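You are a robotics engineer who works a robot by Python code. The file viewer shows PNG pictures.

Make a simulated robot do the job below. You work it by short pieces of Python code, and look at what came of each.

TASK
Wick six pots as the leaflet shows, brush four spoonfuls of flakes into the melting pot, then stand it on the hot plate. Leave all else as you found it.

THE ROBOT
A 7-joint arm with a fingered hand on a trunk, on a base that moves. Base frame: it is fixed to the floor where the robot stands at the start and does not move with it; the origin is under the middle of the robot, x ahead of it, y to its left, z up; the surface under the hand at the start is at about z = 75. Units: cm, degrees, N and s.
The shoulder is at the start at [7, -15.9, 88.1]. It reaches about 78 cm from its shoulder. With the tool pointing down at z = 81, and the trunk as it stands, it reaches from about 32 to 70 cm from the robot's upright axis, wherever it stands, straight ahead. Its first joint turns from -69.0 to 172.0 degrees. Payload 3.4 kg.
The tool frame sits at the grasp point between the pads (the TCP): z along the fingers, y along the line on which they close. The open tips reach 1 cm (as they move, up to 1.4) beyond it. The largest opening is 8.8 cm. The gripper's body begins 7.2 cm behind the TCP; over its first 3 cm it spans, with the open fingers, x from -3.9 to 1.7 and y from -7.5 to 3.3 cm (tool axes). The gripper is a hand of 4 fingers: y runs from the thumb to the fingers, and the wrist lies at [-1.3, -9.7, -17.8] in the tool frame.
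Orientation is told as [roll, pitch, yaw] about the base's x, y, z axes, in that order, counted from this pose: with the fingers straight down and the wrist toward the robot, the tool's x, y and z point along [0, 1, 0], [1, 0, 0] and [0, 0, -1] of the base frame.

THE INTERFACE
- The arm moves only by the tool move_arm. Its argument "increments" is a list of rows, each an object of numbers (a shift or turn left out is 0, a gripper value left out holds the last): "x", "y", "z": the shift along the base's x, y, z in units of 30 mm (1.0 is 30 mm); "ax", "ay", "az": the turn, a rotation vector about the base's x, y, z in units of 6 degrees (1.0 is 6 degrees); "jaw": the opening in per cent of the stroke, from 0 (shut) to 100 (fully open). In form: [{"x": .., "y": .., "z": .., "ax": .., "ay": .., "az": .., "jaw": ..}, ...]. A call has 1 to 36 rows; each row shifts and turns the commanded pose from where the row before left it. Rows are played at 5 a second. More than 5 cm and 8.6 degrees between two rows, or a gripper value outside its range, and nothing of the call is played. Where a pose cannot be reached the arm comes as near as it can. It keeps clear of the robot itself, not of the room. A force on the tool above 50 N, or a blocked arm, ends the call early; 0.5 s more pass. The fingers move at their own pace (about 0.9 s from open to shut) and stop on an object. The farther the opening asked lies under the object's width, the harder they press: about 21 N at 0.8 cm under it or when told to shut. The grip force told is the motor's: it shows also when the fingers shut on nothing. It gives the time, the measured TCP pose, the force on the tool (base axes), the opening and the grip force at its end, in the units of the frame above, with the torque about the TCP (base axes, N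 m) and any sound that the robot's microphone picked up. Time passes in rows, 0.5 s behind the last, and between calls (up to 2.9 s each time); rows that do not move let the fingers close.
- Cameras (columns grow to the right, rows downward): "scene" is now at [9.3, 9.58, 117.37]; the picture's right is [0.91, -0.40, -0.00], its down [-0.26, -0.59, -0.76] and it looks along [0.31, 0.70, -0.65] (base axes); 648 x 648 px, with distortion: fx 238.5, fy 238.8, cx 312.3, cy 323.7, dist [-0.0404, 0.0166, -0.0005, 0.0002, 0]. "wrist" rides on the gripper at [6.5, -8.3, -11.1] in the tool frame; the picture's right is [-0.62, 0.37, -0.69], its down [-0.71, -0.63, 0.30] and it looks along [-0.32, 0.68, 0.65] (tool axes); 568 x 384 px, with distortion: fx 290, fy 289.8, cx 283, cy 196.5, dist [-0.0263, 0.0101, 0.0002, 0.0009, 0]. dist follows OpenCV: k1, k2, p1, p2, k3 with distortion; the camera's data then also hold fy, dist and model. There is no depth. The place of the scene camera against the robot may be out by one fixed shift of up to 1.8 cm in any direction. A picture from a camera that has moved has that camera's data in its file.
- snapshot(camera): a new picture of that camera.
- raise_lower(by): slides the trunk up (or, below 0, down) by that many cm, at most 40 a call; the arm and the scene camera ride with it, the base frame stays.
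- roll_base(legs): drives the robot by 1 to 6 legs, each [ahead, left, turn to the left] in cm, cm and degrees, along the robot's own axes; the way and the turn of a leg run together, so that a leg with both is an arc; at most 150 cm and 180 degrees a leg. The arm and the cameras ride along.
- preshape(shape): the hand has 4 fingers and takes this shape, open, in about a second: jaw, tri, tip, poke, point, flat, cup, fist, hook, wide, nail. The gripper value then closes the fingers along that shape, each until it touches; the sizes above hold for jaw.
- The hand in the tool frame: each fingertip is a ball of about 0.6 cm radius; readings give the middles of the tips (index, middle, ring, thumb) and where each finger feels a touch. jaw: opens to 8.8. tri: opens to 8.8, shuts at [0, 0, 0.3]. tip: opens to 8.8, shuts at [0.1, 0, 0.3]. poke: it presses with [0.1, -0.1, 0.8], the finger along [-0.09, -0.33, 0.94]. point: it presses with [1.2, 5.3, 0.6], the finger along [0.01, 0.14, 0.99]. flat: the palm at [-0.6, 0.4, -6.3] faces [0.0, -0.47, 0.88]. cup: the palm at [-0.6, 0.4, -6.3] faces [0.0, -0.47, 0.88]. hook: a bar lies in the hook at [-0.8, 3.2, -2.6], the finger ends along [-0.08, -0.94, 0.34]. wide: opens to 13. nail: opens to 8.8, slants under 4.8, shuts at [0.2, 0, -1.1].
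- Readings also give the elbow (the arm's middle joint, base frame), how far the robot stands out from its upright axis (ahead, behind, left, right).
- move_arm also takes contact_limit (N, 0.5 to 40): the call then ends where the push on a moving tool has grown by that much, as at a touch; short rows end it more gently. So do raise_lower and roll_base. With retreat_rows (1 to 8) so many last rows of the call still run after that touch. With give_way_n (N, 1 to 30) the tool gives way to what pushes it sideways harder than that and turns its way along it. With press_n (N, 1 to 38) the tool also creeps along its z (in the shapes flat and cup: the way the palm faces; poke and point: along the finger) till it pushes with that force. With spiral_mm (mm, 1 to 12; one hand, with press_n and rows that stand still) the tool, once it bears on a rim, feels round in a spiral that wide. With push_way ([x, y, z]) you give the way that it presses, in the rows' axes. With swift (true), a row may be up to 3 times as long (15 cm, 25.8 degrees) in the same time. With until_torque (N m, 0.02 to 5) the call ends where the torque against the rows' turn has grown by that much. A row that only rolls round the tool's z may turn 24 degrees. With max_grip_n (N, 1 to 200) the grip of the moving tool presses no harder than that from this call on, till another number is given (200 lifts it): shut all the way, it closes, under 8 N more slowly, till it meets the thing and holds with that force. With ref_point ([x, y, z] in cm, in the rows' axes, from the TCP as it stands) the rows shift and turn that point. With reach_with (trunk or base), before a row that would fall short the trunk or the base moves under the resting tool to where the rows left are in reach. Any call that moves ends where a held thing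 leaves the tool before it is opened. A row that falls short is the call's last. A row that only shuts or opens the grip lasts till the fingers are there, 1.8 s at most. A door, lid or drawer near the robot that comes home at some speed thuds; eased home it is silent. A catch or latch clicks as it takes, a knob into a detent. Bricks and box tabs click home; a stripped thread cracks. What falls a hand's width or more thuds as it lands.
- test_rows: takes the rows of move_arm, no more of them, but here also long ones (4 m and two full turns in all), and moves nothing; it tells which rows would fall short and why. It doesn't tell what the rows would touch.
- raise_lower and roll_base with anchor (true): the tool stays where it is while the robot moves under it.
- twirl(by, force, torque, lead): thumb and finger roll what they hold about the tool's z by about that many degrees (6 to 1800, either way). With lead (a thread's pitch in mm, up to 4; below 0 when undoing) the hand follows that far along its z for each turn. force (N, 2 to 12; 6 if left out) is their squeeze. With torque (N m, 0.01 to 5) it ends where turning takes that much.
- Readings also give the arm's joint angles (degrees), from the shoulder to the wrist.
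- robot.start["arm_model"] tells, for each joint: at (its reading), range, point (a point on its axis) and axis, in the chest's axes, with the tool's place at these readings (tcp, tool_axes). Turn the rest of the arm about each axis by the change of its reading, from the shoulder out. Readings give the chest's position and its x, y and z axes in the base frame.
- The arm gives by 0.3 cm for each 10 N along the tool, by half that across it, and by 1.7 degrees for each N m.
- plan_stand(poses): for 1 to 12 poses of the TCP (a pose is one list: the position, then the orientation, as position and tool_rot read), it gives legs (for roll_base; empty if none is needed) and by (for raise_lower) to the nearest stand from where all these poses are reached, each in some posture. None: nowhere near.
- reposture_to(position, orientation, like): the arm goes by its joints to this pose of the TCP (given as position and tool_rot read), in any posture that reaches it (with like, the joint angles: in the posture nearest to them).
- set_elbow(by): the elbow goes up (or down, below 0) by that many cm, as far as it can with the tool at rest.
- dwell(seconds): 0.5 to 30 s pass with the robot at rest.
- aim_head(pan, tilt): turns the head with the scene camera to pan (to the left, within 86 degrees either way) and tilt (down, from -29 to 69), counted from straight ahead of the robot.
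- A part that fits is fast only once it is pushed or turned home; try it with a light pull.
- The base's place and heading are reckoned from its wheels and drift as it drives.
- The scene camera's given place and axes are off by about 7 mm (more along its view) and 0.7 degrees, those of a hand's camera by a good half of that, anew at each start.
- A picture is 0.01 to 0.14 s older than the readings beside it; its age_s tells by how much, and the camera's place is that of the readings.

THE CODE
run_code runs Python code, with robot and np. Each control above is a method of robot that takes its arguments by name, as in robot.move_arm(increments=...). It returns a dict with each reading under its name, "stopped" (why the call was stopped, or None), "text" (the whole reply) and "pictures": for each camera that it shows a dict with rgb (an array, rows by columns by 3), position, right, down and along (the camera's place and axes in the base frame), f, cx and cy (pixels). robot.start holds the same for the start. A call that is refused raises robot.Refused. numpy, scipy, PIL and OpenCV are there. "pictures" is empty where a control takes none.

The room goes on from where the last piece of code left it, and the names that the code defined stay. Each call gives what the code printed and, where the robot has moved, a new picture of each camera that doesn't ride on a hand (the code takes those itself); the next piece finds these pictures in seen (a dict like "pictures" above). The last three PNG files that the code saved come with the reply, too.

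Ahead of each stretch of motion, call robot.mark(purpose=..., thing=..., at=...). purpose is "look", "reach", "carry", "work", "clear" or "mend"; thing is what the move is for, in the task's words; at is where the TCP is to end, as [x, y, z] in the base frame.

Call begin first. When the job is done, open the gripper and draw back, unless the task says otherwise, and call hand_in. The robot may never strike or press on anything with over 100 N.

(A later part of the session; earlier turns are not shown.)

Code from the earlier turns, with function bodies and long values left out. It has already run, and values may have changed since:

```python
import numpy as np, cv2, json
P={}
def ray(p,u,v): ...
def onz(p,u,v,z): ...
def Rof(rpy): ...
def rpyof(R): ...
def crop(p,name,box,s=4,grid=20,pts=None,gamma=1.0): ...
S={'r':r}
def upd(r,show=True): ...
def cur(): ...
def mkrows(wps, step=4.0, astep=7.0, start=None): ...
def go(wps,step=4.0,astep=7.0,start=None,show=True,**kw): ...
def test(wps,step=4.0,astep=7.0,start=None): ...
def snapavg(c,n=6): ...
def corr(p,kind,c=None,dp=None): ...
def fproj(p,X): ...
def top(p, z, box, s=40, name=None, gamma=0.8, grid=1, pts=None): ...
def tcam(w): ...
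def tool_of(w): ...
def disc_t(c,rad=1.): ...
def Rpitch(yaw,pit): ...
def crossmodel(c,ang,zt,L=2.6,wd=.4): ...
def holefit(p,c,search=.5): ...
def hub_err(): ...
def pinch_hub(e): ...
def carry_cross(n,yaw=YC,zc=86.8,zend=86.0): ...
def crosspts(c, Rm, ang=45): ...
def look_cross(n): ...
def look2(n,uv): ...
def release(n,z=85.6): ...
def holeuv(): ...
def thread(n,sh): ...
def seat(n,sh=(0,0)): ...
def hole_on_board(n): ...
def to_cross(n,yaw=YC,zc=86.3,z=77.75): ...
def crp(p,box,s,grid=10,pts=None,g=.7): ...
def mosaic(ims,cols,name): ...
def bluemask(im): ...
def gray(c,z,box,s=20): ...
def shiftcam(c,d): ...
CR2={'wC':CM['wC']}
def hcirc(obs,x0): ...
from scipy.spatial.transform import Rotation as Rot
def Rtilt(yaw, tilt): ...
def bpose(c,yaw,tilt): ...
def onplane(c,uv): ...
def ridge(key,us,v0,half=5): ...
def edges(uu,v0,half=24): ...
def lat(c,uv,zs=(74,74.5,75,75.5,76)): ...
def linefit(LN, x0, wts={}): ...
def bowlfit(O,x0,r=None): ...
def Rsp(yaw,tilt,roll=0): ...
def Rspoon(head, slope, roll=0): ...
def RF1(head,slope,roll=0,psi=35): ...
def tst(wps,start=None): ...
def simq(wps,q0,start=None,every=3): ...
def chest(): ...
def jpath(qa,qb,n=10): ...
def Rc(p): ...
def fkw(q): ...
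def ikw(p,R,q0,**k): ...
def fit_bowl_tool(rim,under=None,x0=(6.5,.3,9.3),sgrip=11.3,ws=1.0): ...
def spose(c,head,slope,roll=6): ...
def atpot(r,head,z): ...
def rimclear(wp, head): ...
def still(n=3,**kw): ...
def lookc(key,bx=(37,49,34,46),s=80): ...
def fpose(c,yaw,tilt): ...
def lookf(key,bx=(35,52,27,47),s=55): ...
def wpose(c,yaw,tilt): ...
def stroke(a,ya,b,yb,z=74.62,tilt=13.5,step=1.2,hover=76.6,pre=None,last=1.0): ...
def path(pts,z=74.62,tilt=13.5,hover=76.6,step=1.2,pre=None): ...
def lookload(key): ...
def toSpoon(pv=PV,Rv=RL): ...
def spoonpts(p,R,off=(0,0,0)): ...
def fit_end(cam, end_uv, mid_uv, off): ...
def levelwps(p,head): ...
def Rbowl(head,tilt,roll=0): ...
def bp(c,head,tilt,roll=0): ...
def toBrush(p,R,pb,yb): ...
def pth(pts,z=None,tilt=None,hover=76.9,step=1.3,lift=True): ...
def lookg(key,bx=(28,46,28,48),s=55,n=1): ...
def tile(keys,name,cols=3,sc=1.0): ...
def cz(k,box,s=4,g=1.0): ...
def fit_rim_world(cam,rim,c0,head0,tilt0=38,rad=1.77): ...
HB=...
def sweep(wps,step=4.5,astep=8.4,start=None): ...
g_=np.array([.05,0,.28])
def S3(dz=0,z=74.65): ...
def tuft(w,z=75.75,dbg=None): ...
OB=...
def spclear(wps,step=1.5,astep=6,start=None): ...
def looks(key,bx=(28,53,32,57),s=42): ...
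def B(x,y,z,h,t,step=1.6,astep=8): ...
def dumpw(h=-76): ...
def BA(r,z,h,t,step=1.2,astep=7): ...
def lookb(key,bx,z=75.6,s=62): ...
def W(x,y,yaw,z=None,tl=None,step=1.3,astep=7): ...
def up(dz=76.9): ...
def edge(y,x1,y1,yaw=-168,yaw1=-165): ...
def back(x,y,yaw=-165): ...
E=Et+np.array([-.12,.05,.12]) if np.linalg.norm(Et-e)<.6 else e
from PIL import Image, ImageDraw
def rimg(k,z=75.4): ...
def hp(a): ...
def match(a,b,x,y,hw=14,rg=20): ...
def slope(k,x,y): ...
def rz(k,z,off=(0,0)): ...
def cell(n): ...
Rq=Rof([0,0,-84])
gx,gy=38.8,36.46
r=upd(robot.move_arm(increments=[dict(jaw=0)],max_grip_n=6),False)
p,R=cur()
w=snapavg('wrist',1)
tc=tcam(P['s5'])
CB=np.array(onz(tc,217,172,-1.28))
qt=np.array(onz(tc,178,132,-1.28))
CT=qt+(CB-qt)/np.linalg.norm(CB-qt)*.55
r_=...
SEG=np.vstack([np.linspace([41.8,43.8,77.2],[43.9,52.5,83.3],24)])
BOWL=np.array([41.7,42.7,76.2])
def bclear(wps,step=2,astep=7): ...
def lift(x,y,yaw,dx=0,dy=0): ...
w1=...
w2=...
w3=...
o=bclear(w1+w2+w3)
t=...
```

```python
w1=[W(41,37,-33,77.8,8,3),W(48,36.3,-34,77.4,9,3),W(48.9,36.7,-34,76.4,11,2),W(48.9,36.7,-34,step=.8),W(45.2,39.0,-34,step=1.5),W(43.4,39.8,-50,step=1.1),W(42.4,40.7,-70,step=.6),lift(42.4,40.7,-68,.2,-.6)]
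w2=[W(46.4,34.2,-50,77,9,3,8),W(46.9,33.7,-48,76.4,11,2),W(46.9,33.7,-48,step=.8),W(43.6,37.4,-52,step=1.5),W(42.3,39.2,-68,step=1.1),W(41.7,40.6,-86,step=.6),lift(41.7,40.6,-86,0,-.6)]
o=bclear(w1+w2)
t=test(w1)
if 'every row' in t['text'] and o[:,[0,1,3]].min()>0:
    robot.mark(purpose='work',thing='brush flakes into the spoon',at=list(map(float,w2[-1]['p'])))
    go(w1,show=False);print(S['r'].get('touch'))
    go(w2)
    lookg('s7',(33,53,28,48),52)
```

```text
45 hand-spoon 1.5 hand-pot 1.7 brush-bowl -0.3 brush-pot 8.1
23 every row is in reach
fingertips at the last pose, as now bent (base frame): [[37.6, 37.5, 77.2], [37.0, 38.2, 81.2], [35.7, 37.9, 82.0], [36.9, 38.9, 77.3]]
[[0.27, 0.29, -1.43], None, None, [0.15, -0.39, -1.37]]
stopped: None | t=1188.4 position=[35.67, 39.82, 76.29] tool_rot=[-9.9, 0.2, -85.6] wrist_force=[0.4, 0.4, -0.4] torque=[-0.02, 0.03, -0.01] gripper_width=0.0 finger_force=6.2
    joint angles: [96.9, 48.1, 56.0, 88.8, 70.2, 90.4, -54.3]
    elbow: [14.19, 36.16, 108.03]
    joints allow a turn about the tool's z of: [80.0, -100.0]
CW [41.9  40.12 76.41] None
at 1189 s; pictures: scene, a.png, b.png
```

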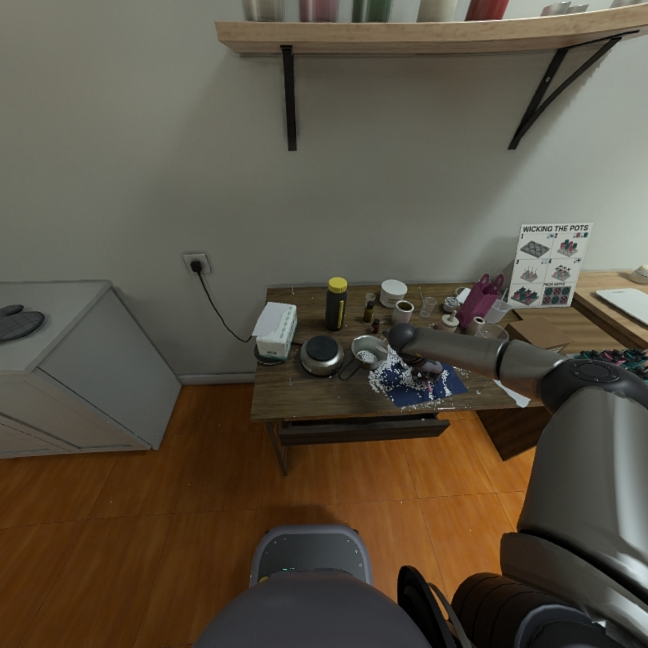

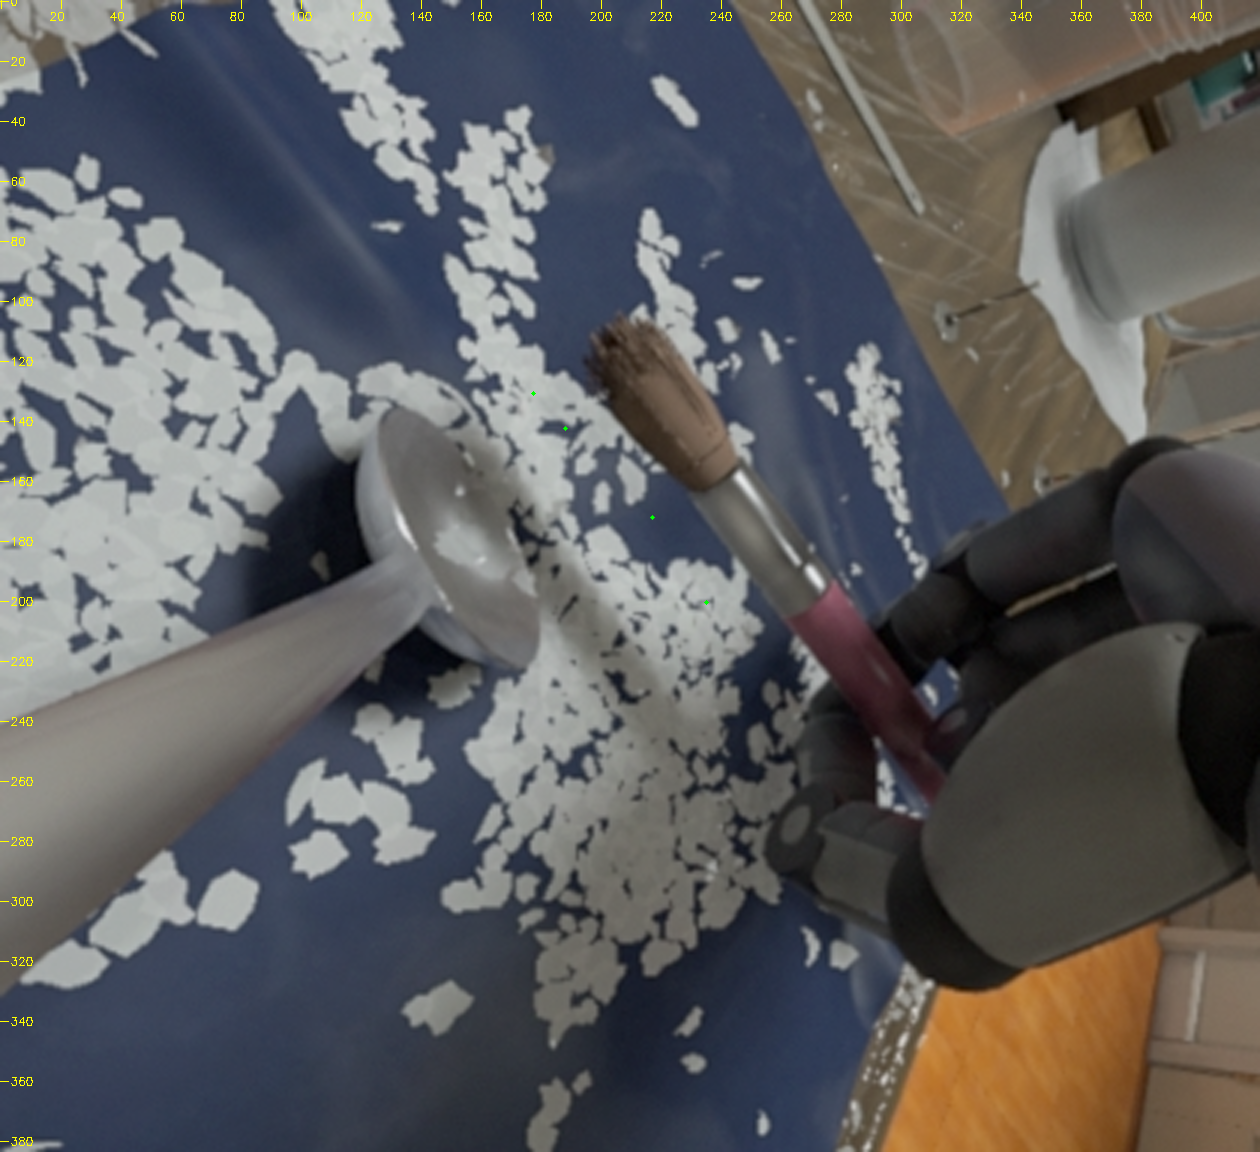

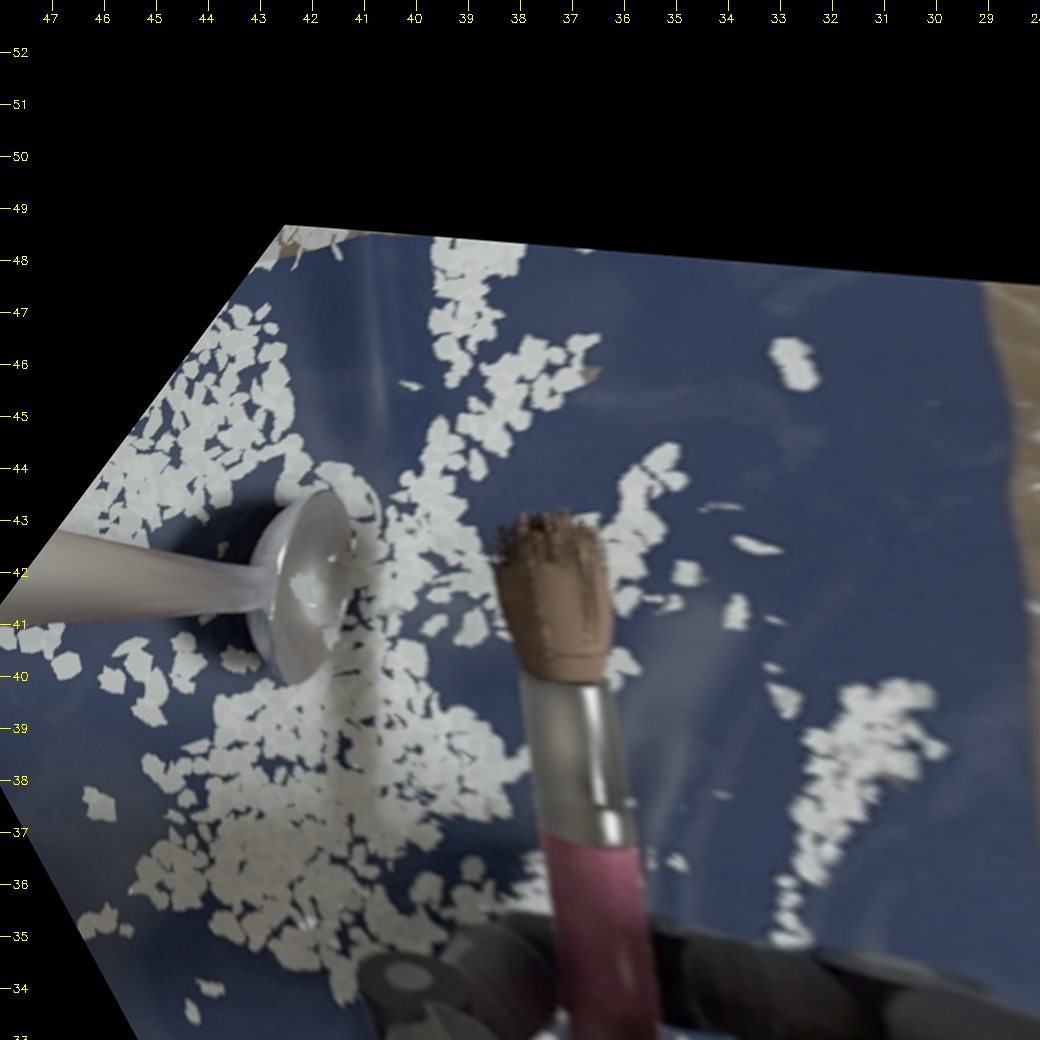

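```python
tc=tcam(P['s7'])
for z in (-1.3,-1.9,-2.4,-2.9):
    a=[np.array(onz(tc,*uv,z)) for uv in [(205,110),(238,158),(270,200)]]
    print(z,np.round(a,2).tolist(),'ferrule',np.linalg.norm(a[2]-a[1]).round(2),'width',np.linalg.norm(np.array(onz(tc,262.5,206,z))-onz(tc,278,194,z)).round(2))
tc0=tcam(P['s5']);print('before width',np.linalg.norm(np.array(onz(tc0,249.5,216,-1.28))-onz(tc0,262,201.5,-1.28)))
print(S['r']['fingertips'])
s=snapavg('scene',1);crop(s,'a.png',(350,325,470,415),10,10,None,.9)
```

```text
-1.3 [[7.03, 1.87, -1.3], [4.49, 1.43, -1.3], [1.96, 1.17, -1.3]] ferrule 2.54 width 1.38
-1.9 [[6.99, 1.25, -1.9], [4.6, 0.84, -1.9], [2.22, 0.6, -1.9]] ferrule 2.38 width 1.29
-2.4 [[6.95, 0.74, -2.4], [4.69, 0.35, -2.4], [2.44, 0.12, -2.4]] ferrule 2.25 width 1.22
-2.9 [[6.91, 0.22, -2.9], [4.78, -0.15, -2.9], [2.67, -0.36, -2.9]] ferrule 2.12 width 1.15
before width 1.1543643403393908
[[0.42, 0.3, -1.01], [-0.65, -0.33, -4.66], [-2.09, -0.47, -5.38], [0.05, -0.36, -0.96]]
at 1192 s; pictures: a.png
```

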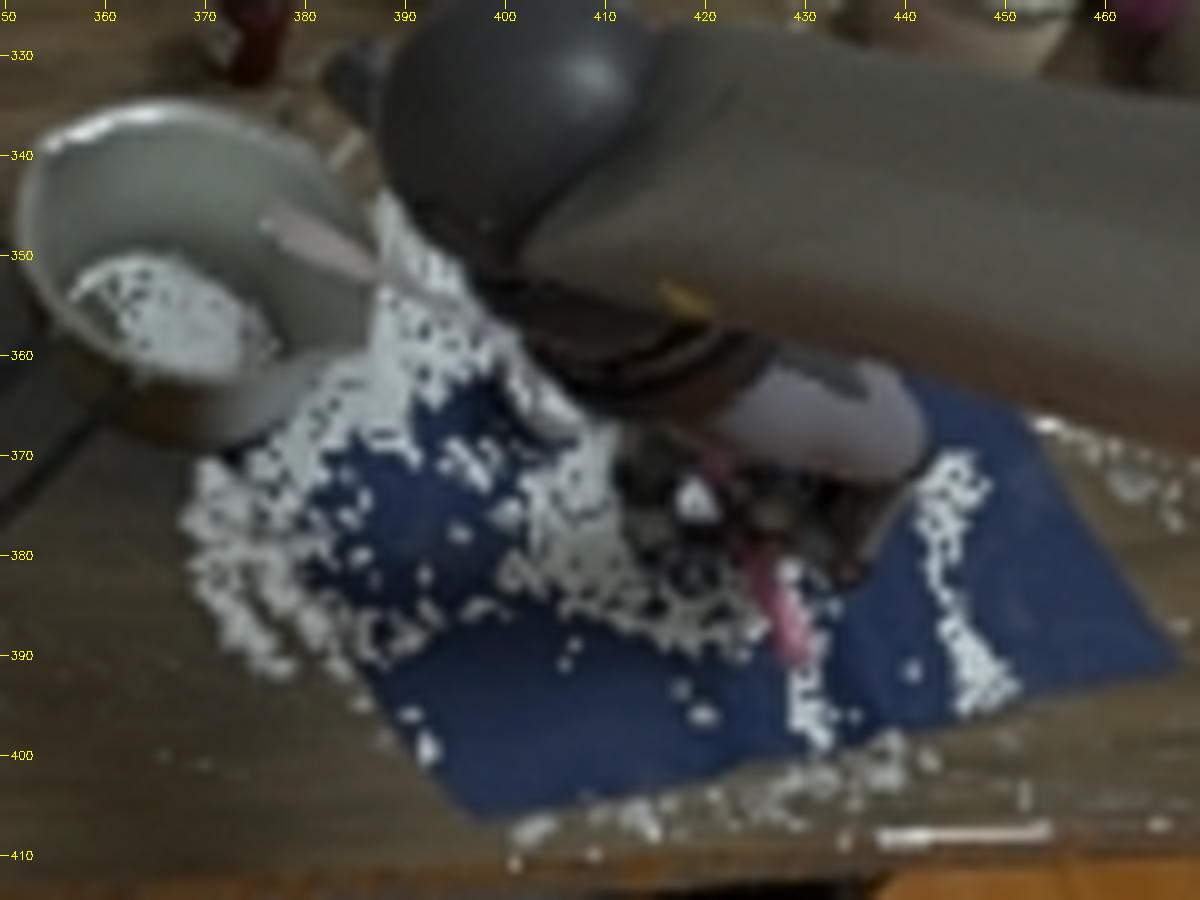

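```python
p,R=cur()
Rl=Rtilt(-66,0);gl=np.array([38.2,35.9,74.7])
robot.mark(purpose='carry',thing='brush (lay it behind the flakes as a backstop)',at=list(gl))
wps=[dict(p=[36.4,38.0,77.0],R=Rtilt(-79,6),step=1.3,astep=5),dict(p=gl+[0,0,1.8],R=Rtilt(-66,3),step=1.5,astep=5),dict(p=gl+[0,0,.5],R=Rl,step=.7),dict(p=gl,R=Rl,step=.3),dict(p=gl,R=Rl,jaw=6),dict(p=gl,R=Rl,jaw=12),dict(p=gl,R=Rl,jaw=18),dict(p=gl+[0,0,1.6],R=Rl,step=.8),dict(p=[37.3,36.5,79],R=Rtilt(-72,0),step=1.6),dict(p=[35.5,39,82],R=Rtilt(-84,0),step=2)]
t=test(wps)
if 'every row' in t['text']:
    go(wps)
    P['s8']=snapavg('wrist',1);CR2['s8']=corr(P['s8'],'w');P['s8s']=snapavg('scene',1);CR2['s8s']=corr(P['s8s'],'s')
    crop(P['s8'],'a.png',(0,150,160,290),7,10,None,1.2)
    top(CR2['s8'],75.2,(28,53,27,52),42,'b.png',.9)
    crop(P['s8s'],'c.png',(340,325,460,410),10,10,None,.9)
```

```text
19 every row is in reach
fingertips at the last pose, as now bent (base frame): [[35.7, 38.6, 83.0], [34.7, 39.2, 86.6], [33.3, 39.2, 87.3], [35.5, 39.3, 83.1]]
stopped: None | t=1196.8 position=[35.44, 38.85, 82.09] tool_rot=[0.4, -0.1, -84.3] wrist_force=[0.5, 0.5, -0.3] torque=[-0.01, 0.03, 0.03] gripper_width=1.68 finger_force=0.1
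    joint angles: [105.0, 59.1, 58.2, 102.8, 63.3, 92.4, -51.0]
    elbow: [10.17, 33.46, 109.68]
    joints allow a turn about the tool's z of: [250.0, -90.0]
at 1197 s; pictures: scene, a.png, b.png, c.png
```

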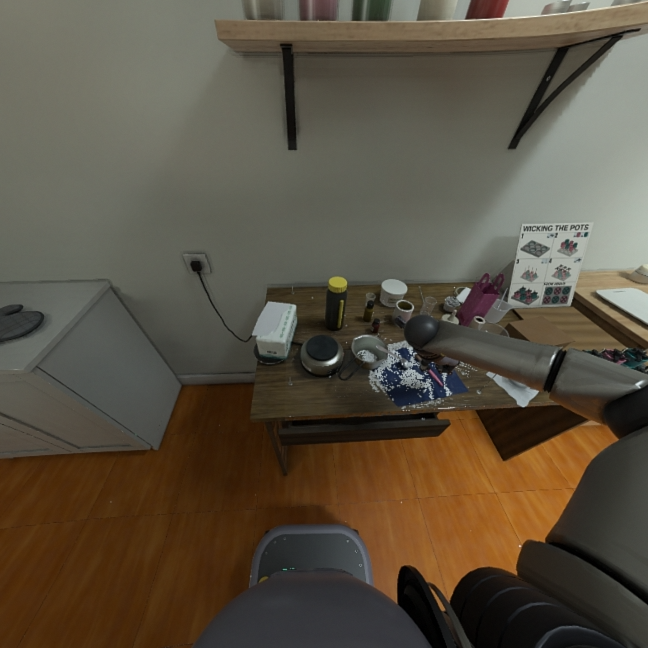

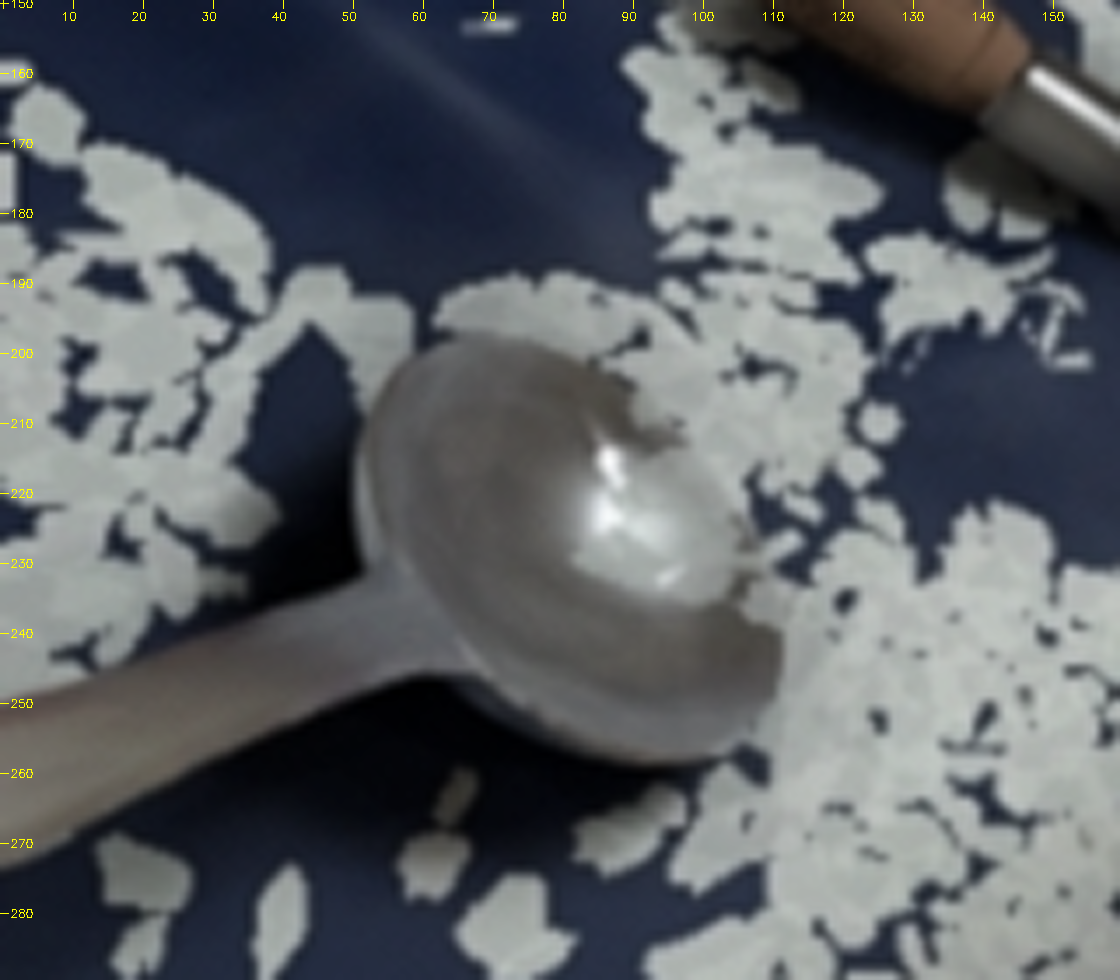

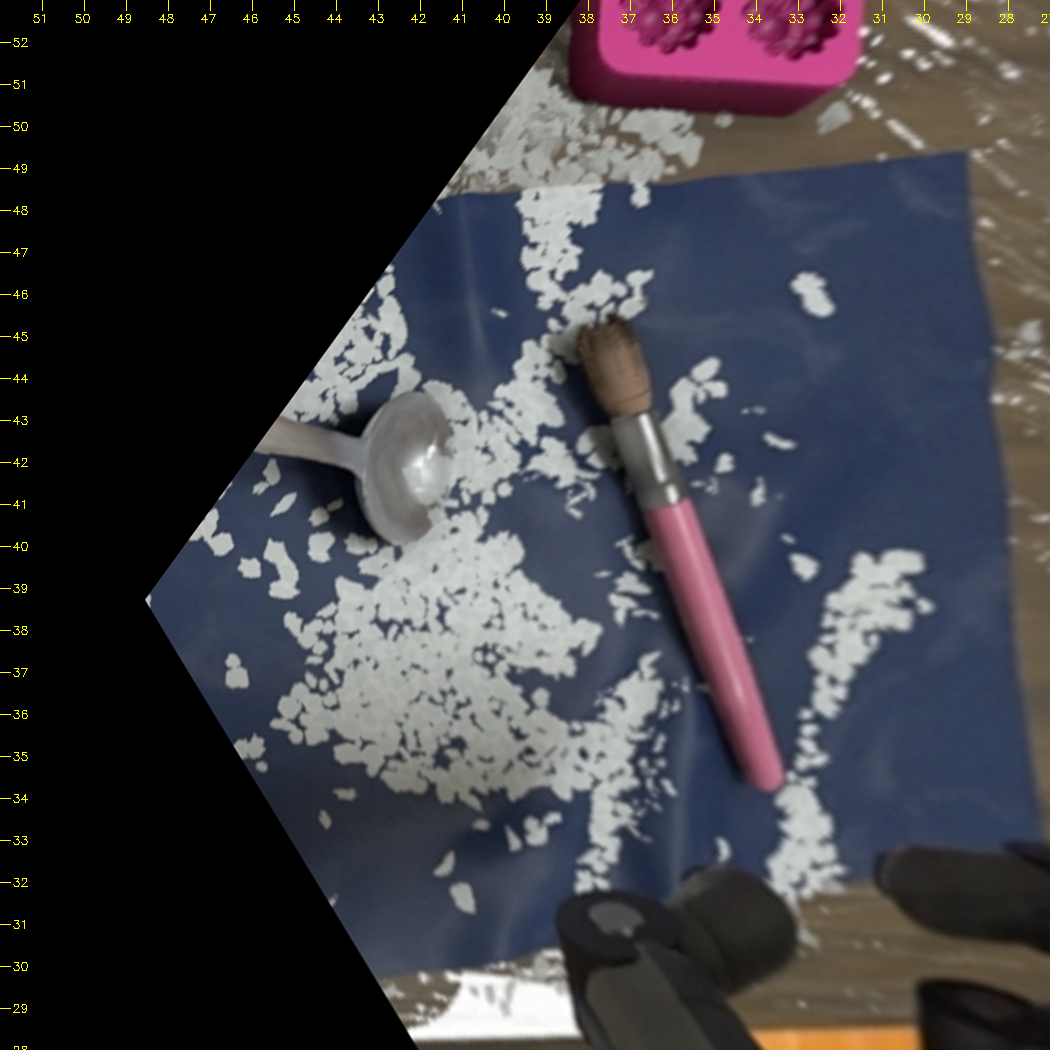

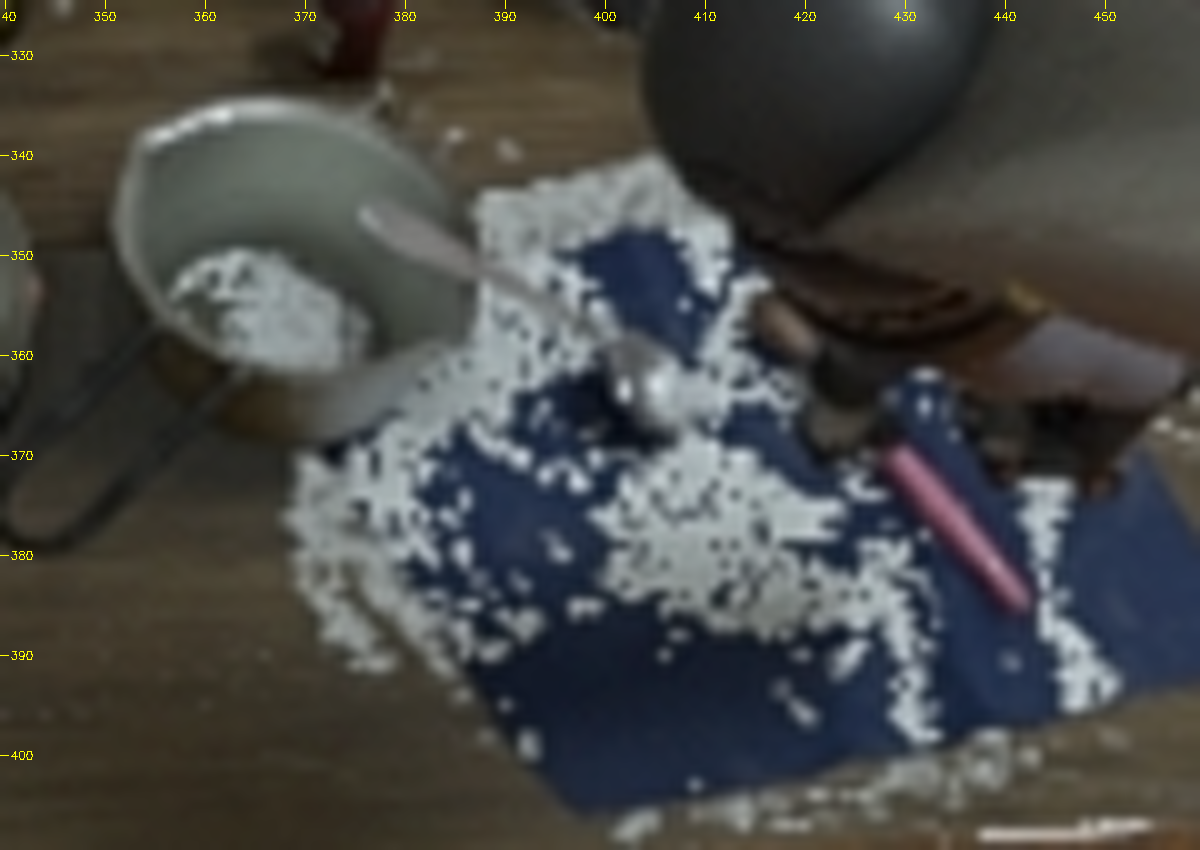

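```python
r_=[(71,198),(62,200),(56,206),(53,214),(54,224),(59,235),(68,246),(80,254),(92,258.5),(103,257.5),(110,251),(111.5,242),(85,203),(78,199.5)]
x_,lip_=fit_rim_world(CR2['s8'],r_,(41.6,42.3,76.3),-103)
o,d=ray(CR2['s8s'],375.8,345.3)
cand=[o+d*(z-o[2])/d[2] for z in np.arange(81.5,84.1,.1)];e=min(cand,key=lambda e:abs(np.linalg.norm(e-x_[:3])-12.12));print(e)
hd=np.degrees(np.arctan2(*(x_[:3]-e)[[1,0]]));sl=np.degrees(np.arcsin((e[2]-x_[2])/12.12));print(hd,sl)
print('last time E',E)
for k in ['r21','r22','r24','r25','r8','s3']:
    pt,Rt=tool_of(P[k]);print(k,pt.round(2),rpyof(Rt).round(1))
ims=[]
for k in ['r21','r22','r23','r24','r25','s3']:
    im=Image.fromarray(P[k]['rgb'][180:320,80:320]).resize((720,420),Image.BICUBIC);ImageDraw.Draw(im).text((5,5),k,fill=(255,255,0));ims.append(np.array(im))
Image.fromarray(np.vstack([np.hstack(ims[i:i+2]) for i in (0,2,4)])).save('a.png')
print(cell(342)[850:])
```

```text
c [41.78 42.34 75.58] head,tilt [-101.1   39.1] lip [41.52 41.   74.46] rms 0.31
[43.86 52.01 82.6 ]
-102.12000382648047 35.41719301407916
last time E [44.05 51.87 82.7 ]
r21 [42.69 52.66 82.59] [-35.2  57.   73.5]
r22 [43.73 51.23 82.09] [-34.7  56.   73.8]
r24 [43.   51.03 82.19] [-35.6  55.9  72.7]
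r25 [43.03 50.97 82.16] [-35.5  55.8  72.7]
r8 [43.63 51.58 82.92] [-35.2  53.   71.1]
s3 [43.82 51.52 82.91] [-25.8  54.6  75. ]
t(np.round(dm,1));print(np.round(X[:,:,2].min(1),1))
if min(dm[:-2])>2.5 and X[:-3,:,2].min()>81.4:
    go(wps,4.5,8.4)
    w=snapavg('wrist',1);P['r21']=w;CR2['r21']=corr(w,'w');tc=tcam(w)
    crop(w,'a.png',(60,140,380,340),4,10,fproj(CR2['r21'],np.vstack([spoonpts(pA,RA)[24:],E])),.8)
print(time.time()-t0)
at 1197 s; pictures: a.png
```

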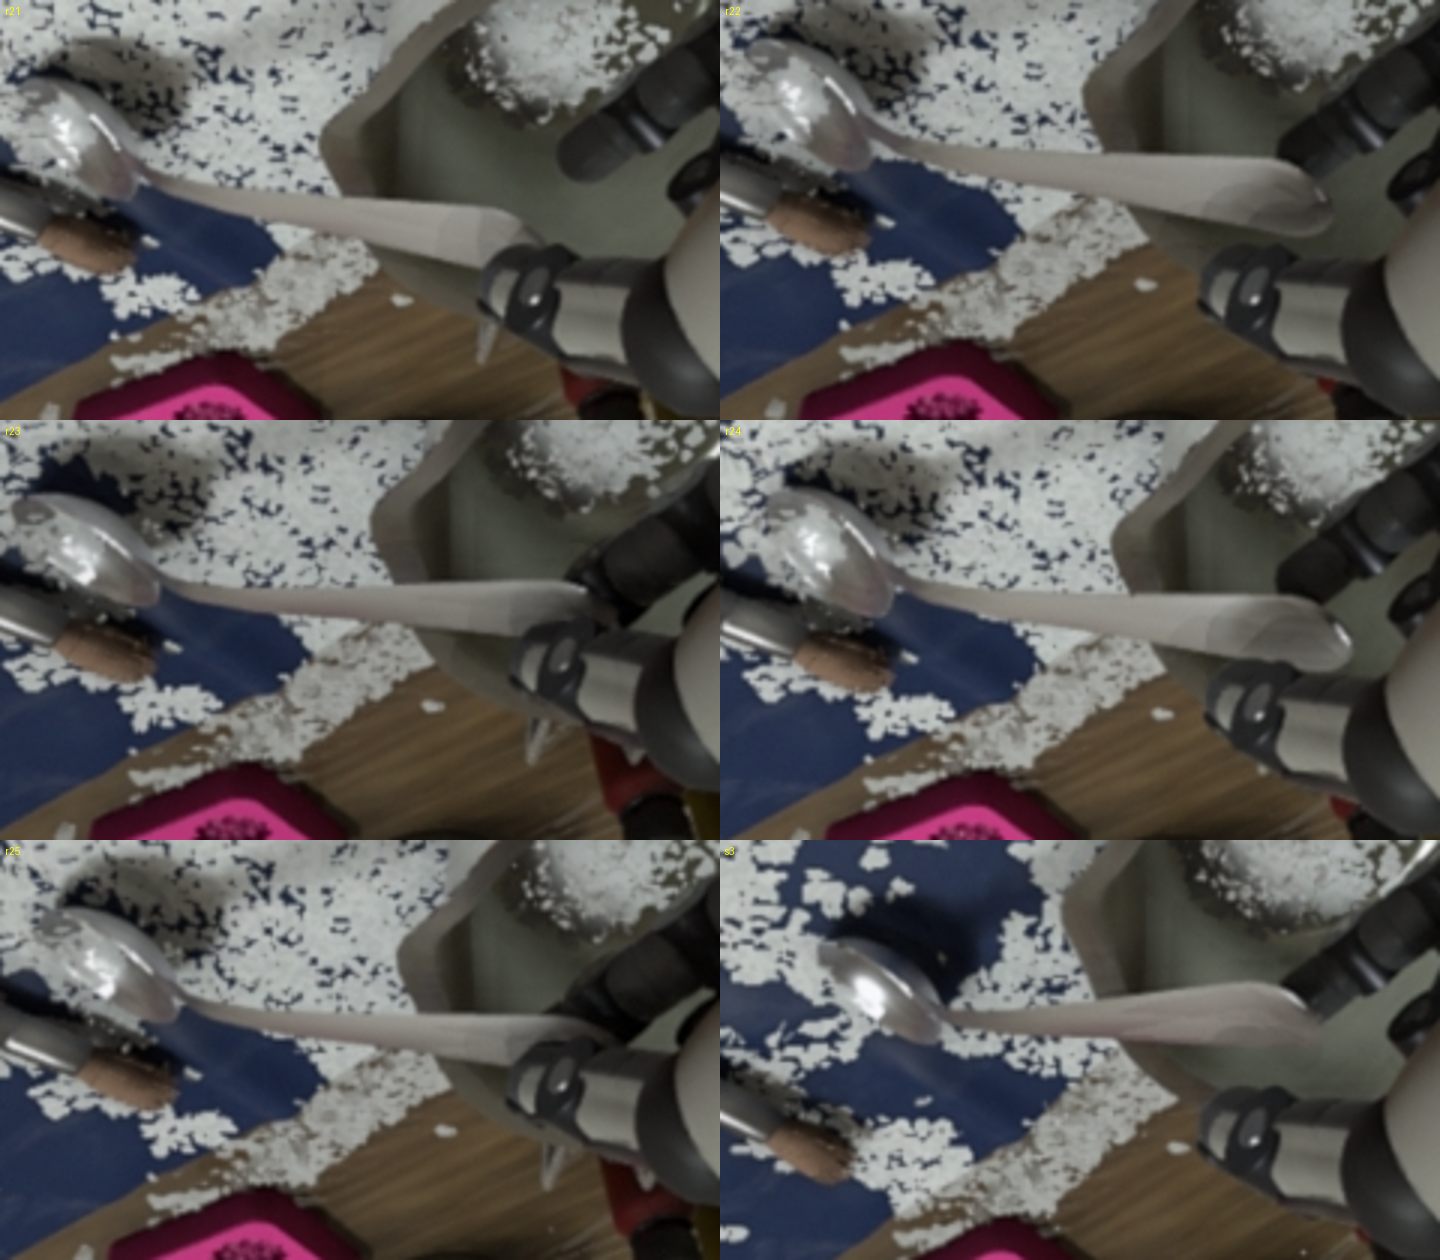

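```python
xl,_=fit_rim_world(CR2['r20'],[(95,200.5),(86,203),(80,211),(78.5,221),(82,235),(90,251),(100,260),(112,264.3),(122,260),(127.3,250),(126,237),(118,216),(107,204.5)],(41,41.6,76.3),-108)
o,d=ray(CR2['r20s'],376,345.3)
cand=[o+d*(z-o[2])/d[2] for z in np.arange(81.5,84.1,.05)];el=min(cand,key=lambda e:abs(np.linalg.norm(e-xl[:3])-12.12));print('e last',el)
pt,Rt=tool_of(P['r24']);Ml=Rspoon(-106.6,34,0);off=Ml.T@(pt-el);print('offset d,l,n',off)
Mn=Rspoon(-102.5,34.5,0);RA=RF1(-102.5,34.5,0);pA=e+Mn@off;print(pA,rpyof(RA))
robot.mark(purpose='reach',thing='spoon',at=list(map(float,pA)))
wps=toSpoon(np.array([42.0,56,88.7]),RA);wps[0]['p']=[35,43,85.5]
wps+=[dict(p=pA-2.0*RA[:,2],R=RA,jaw=20,step=2.0)]
X=sweep(wps);seg=np.linspace(x_[:3]+[.4,1.2,1],e,20)
dm=[np.min(np.linalg.norm(x[:,None]-seg[None],axis=2)) for x in X];print(np.round(dm,1));print(np.round(X[:,:,2].min(1),1))
if min(dm[:-2])>2.5 and X[:-3,:,2].min()>81.4:
    upd(robot.preshape(shape='tip'),False)
    go(wps,4.5,8.4)
    w=snapavg('wrist',1);P['s9']=w;CR2['s9']=corr(w,'w');tc=tcam(w)
    crop(w,'a.png',(60,140,380,340),4,10,fproj(CR2['s9'],np.vstack([spoonpts(pA,RA)[24:],e])),.8)
```

```text
c [41.11 42.   76.3 ] head,tilt [-113.9   40.2] lip [40.57 40.76 75.15] rms 0.32
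e last [44.05 51.87 82.7 ]
offset d,l,n [ 1.19 -0.76  0.19]
[42.87 51.11 82.08] [-35.   55.5  77.5]
[ 9.5 10.   9.9  9.7  9.6  9.6  9.6  9.7 10.1 10.6 10.2  9.8  9.5  9.   8.5  8.1  7.6  7.3  7.   6.7  6.6  6.5  5.   3.6  2.5  2.2]
[83.2 84.9 85.3 85.8 86.2 86.6 87.  87.4 87.8 88.3 88.1 88.  87.8 87.7 87.6 87.5 87.3 87.  86.8 86.7 86.6 86.6 85.2 83.8 82.3 80.9]
stopped: None | t=1204.1 position=[41.97, 52.69, 82.95] tool_rot=[-35.7, 55.1, 77.3] wrist_force=[0.0, -0.9, -0.1] torque=[0.02, -0.02, -0.01] gripper_width=1.9 finger_force=0.1
    joint angles: [90.2, 41.9, 76.7, 100.2, 57.1, 80.0, 140.2]
    elbow: [16.56, 39.26, 106.38]
    joints allow a turn about the tool's z of: [70.0, -320.0]
at 1204 s; pictures: scene, a.png
```

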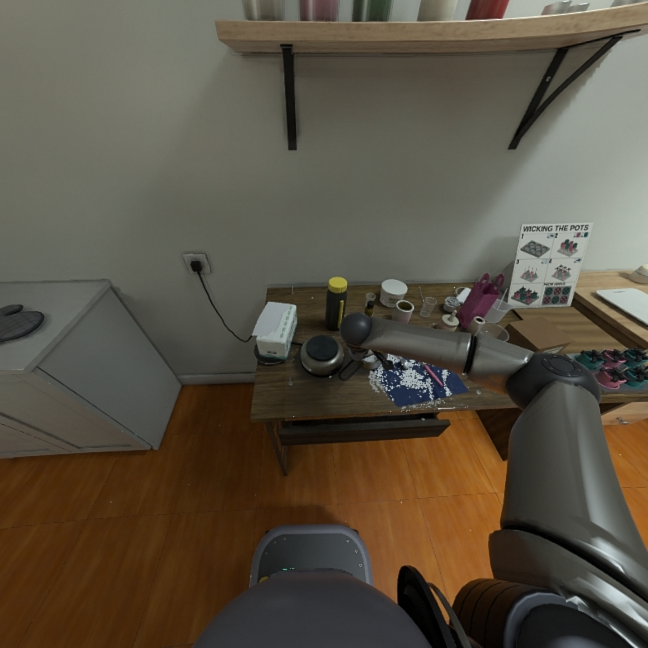

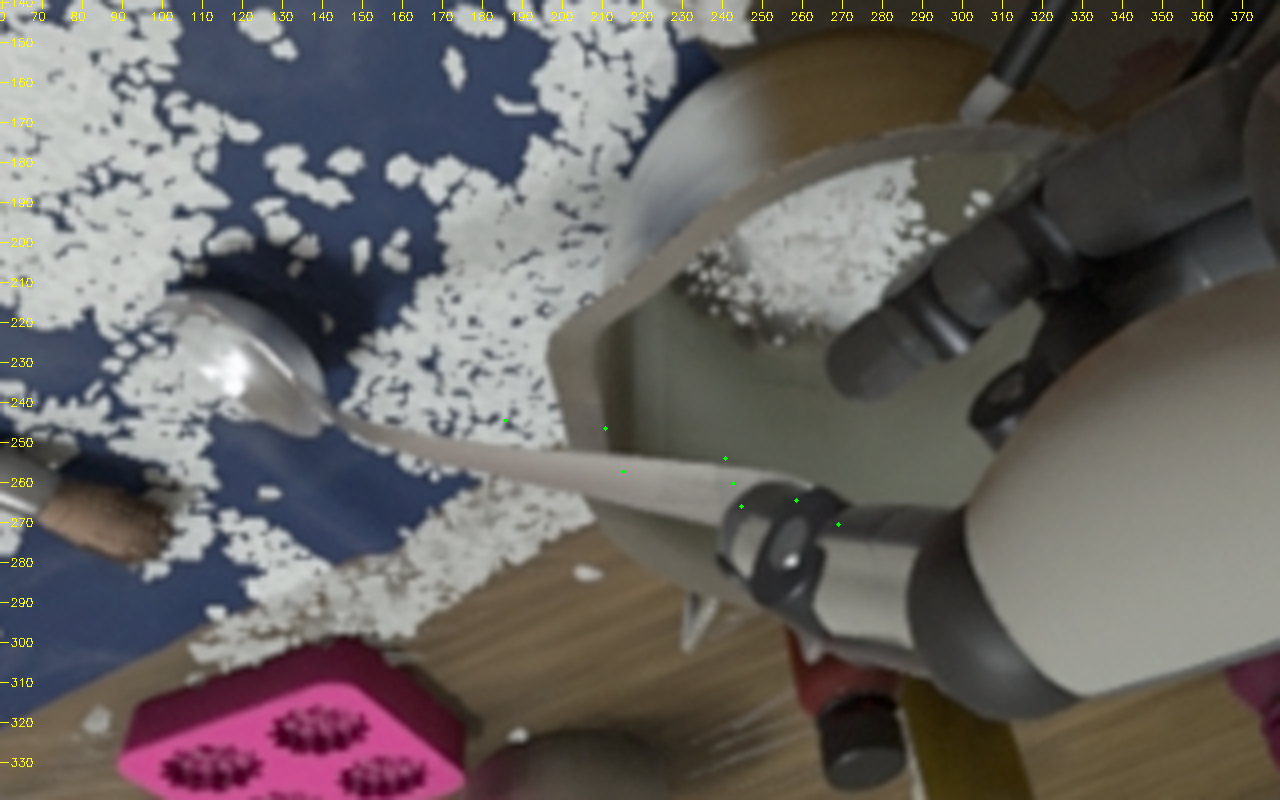

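```python
pA2=pA+.12*Mn[:,1]+.05*Mn[:,2]
go([dict(p=pA2-1.0*RA[:,2],R=RA,step=.9),dict(p=pA2,R=RA,step=.5)],show=False)
w=snapavg('wrist',1);P['s10']=w;CR2['s10']=corr(w,'w');print(S['r']['position'],S['r'].get('touch'),pA2)
def cmp(keys,box=(180,205,320,295),s=7):
    ims=[]
    for k in keys:
        crop(P[k],'t.png',box,s,10,None,.9);ims.append(np.array(Image.open('t.png')))
    Image.fromarray(np.vstack(ims)).save('a.png')
cmp(['r24','s10'])
crop(w,'b.png',(60,140,380,340),4,10,fproj(tc,spoonpts([0,0,0],np.eye(3))[24:]),.8)
```

```text
[43.12, 51.1, 82.09] None [42.99 51.06 82.12]
at 1209 s; pictures: scene, t.png, a.png, b.png
```

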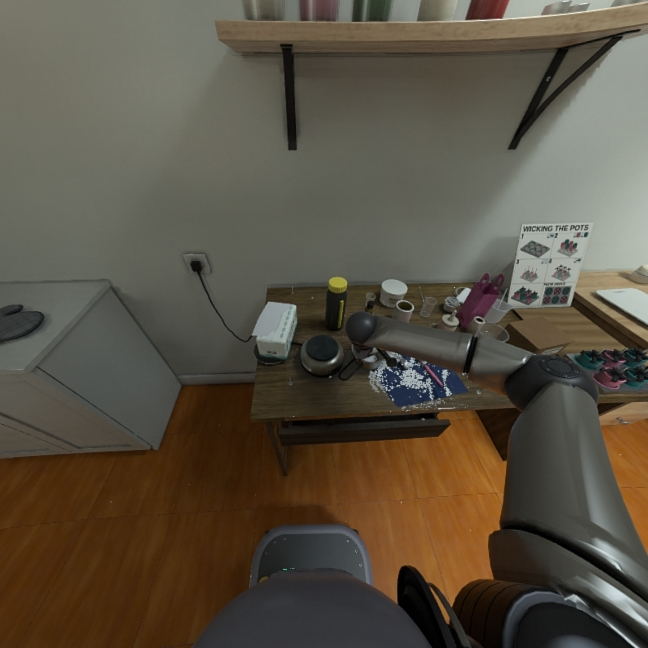

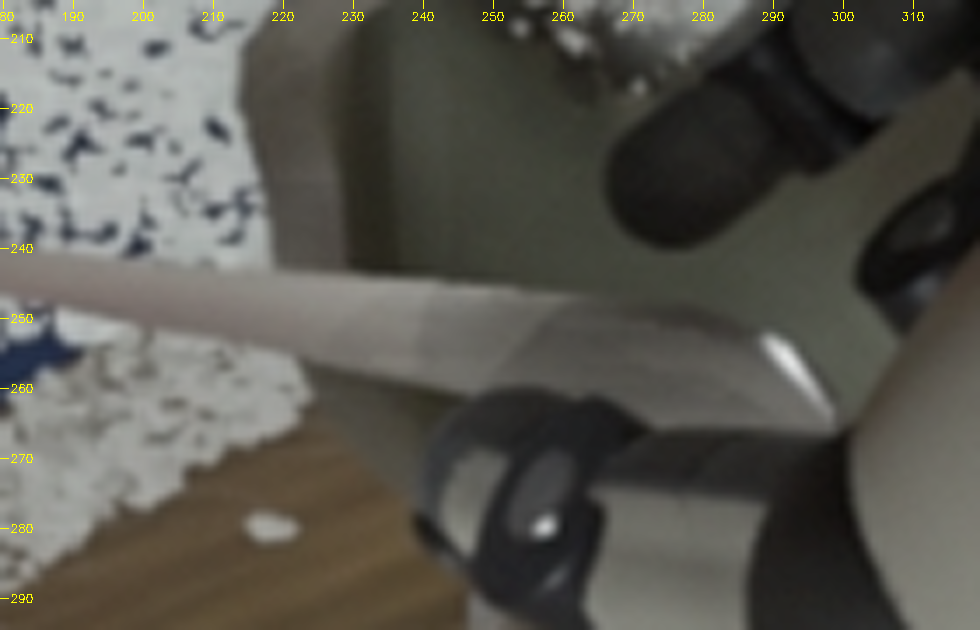

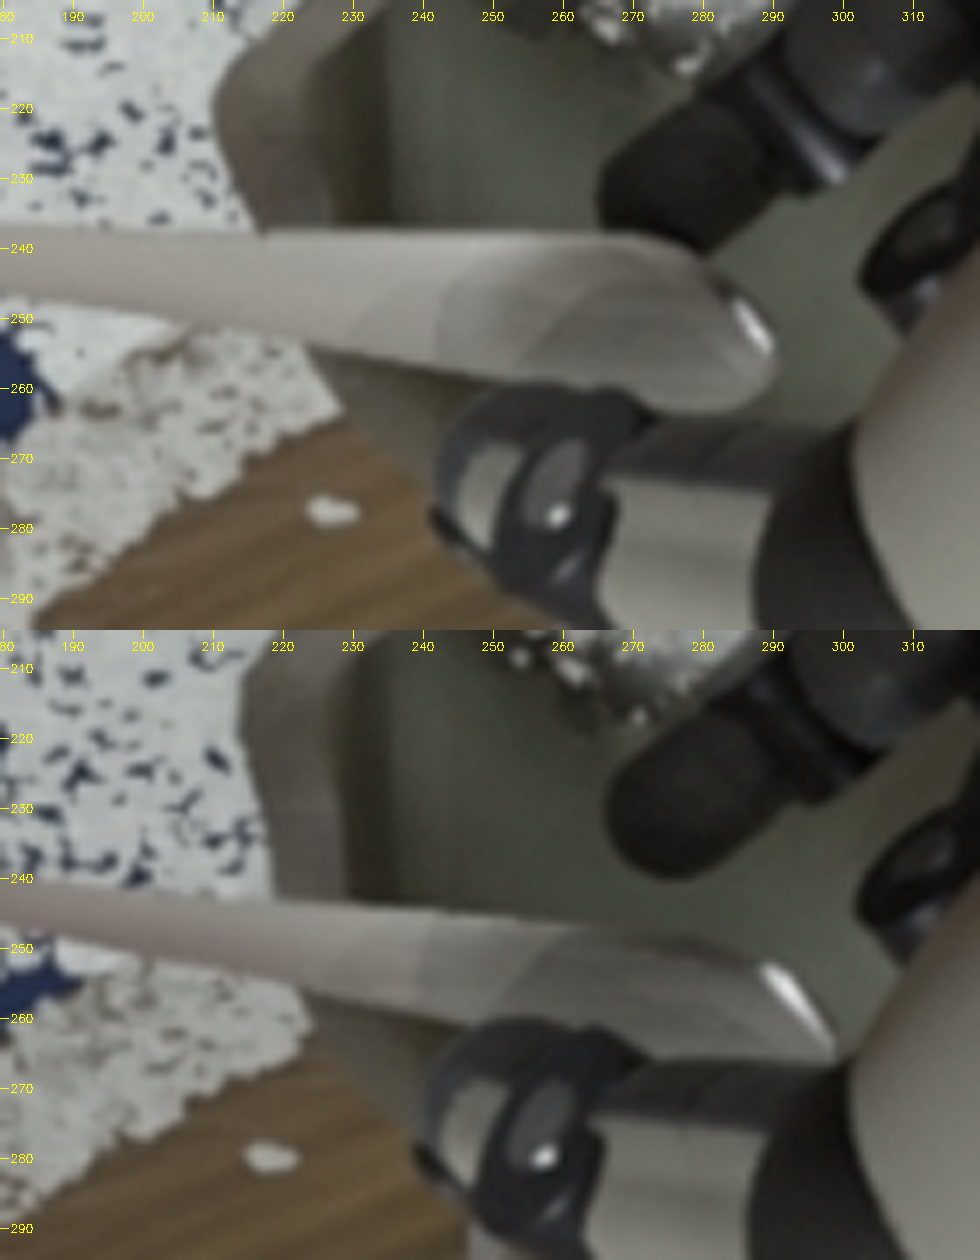

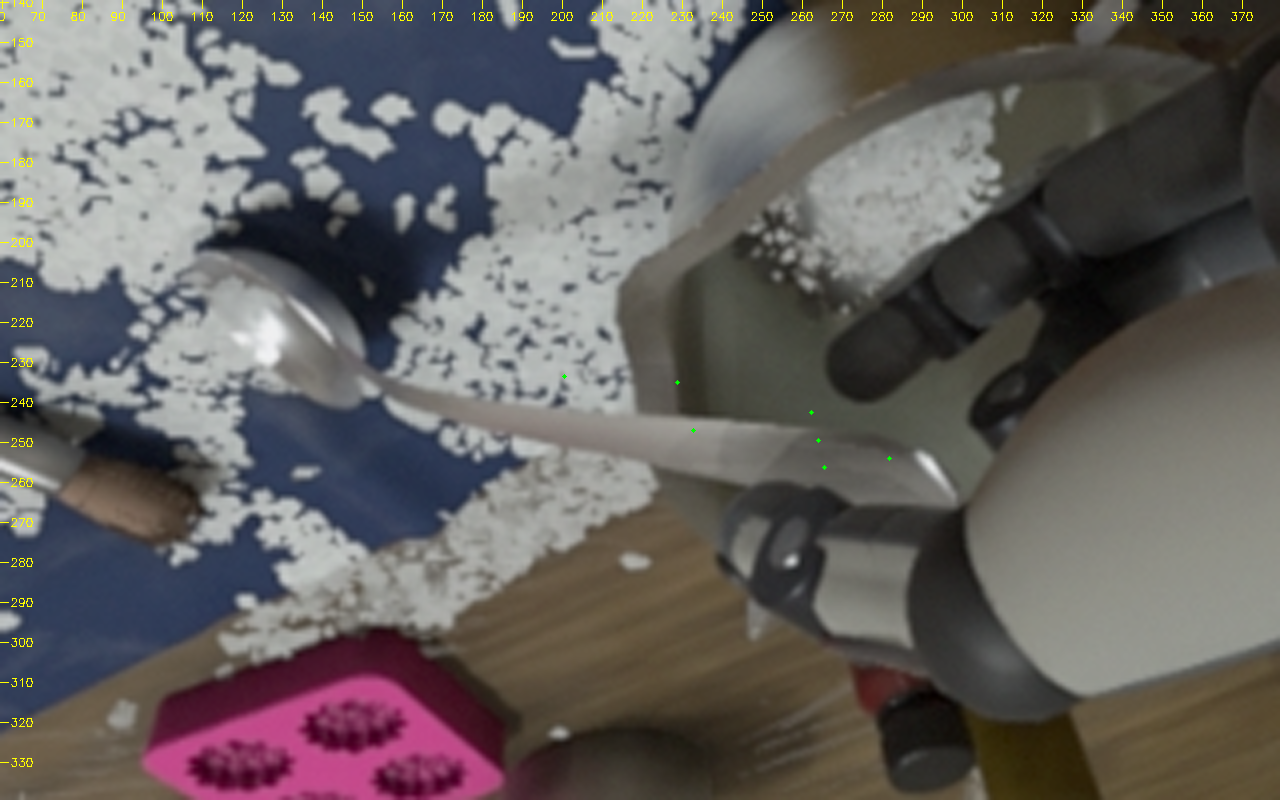

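```python
dT=np.array([.574,0,.819]);lT=np.array([.819,0,-.574])
def hoff(k,rimpx,neck,endpx,marks):
    c=CR2[k];C=np.array(onz(c,*rimpx,80.8));N=np.array(onz(c,*neck,77.3));pt,Rt=tool_of(P[k]);pt=pt+(c['position']-P[k]['position'])
    u=(C-N)/np.linalg.norm(C-N)
    o,d=ray(c,*endpx);A_=np.column_stack([u,-d]);s_=np.linalg.lstsq(A_,o-C,rcond=None)[0];Ee=o+s_[1]*d
    f=lambda X:(lambda q:np.array([q@dT,q@lT,-q[1]]).round(2))(Rt.T@(X-pt)-g_)
    print(k,'C',C.round(2),'N',N.round(2),'E',Ee.round(2),'| in hand d,l,n: C',f(C),'E',f(Ee),'N',f(N),'dist',np.linalg.norm(Ee-N).round(2))
    for nm,uv,z in marks: print('   ',nm,np.round(onz(c,*uv,z),2))
hoff('r24',(219.5,246),(139,232),(290,256),[('spout',(210,220),80.7),('flake',(227,277.5),75.1)])
hoff('s10',(220.5,248.5),(153,235),(299,266),[('spout',(213.7,217.5),80.7),('flake',(218.3,279.8),75.1)])
hoff('r22',(209,238.5),(131,221),(284.5,252),[('spout',(201,211),80.7),('flake',(222,274.7),75.1)])
hoff('s3',(208,240),(155,239),(279,242),[('spout',(194,204),80.7),('flake',(232,282),75.1)])
```

```text
r24 C [42.66 48.46 80.8 ] N [41.84 43.18 77.3 ] E [43.16 51.99 83.04] | in hand d,l,n: C [ 2.76 -0.17  0.42] E [-1.41  0.36  0.3 ] N [ 9.11 -0.9   0.49] dist 10.6
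    spout [40.81 49.02 80.7 ]
    flake [52.21 43.81 75.1 ]
s10 C [42.76 48.56 80.8 ] N [42.79 43.93 77.3 ] E [42.79 52.36 83.77] | in hand d,l,n: C [ 2.6  -0.16  0.57] E [-2.13  0.66  0.93] N [ 8.3  -1.21  0.23] dist 10.62
    spout [40.66 49.26 80.7 ]
    flake [52.07 43.96 75.1 ]
r22 C [42.48 48.56 80.8 ] N [41.52 43.67 77.3 ] E [43.11 52.15 83.22] | in hand d,l,n: C [3.01 0.67 0.7 ] E [-1.35  1.09  0.67] N [9.07 0.19 0.57] dist 10.46
    spout [40.73 49.2  80.7 ]
    flake [52.07 44.03 75.1 ]
s3 C [42.8  48.52 80.8 ] N [42.79 44.06 77.3 ] E [42.83 52.51 83.96] | in hand d,l,n: C [ 3.64 -0.16  0.25] E [-1.11  1.63  0.59] N [ 8.93 -2.17 -0.11] dist 10.76
    spout [40.48 49.44 80.7 ]
    flake [52.06 44.02 75.1 ]
at 1209 s; pictures: none, as the robot has not moved
```

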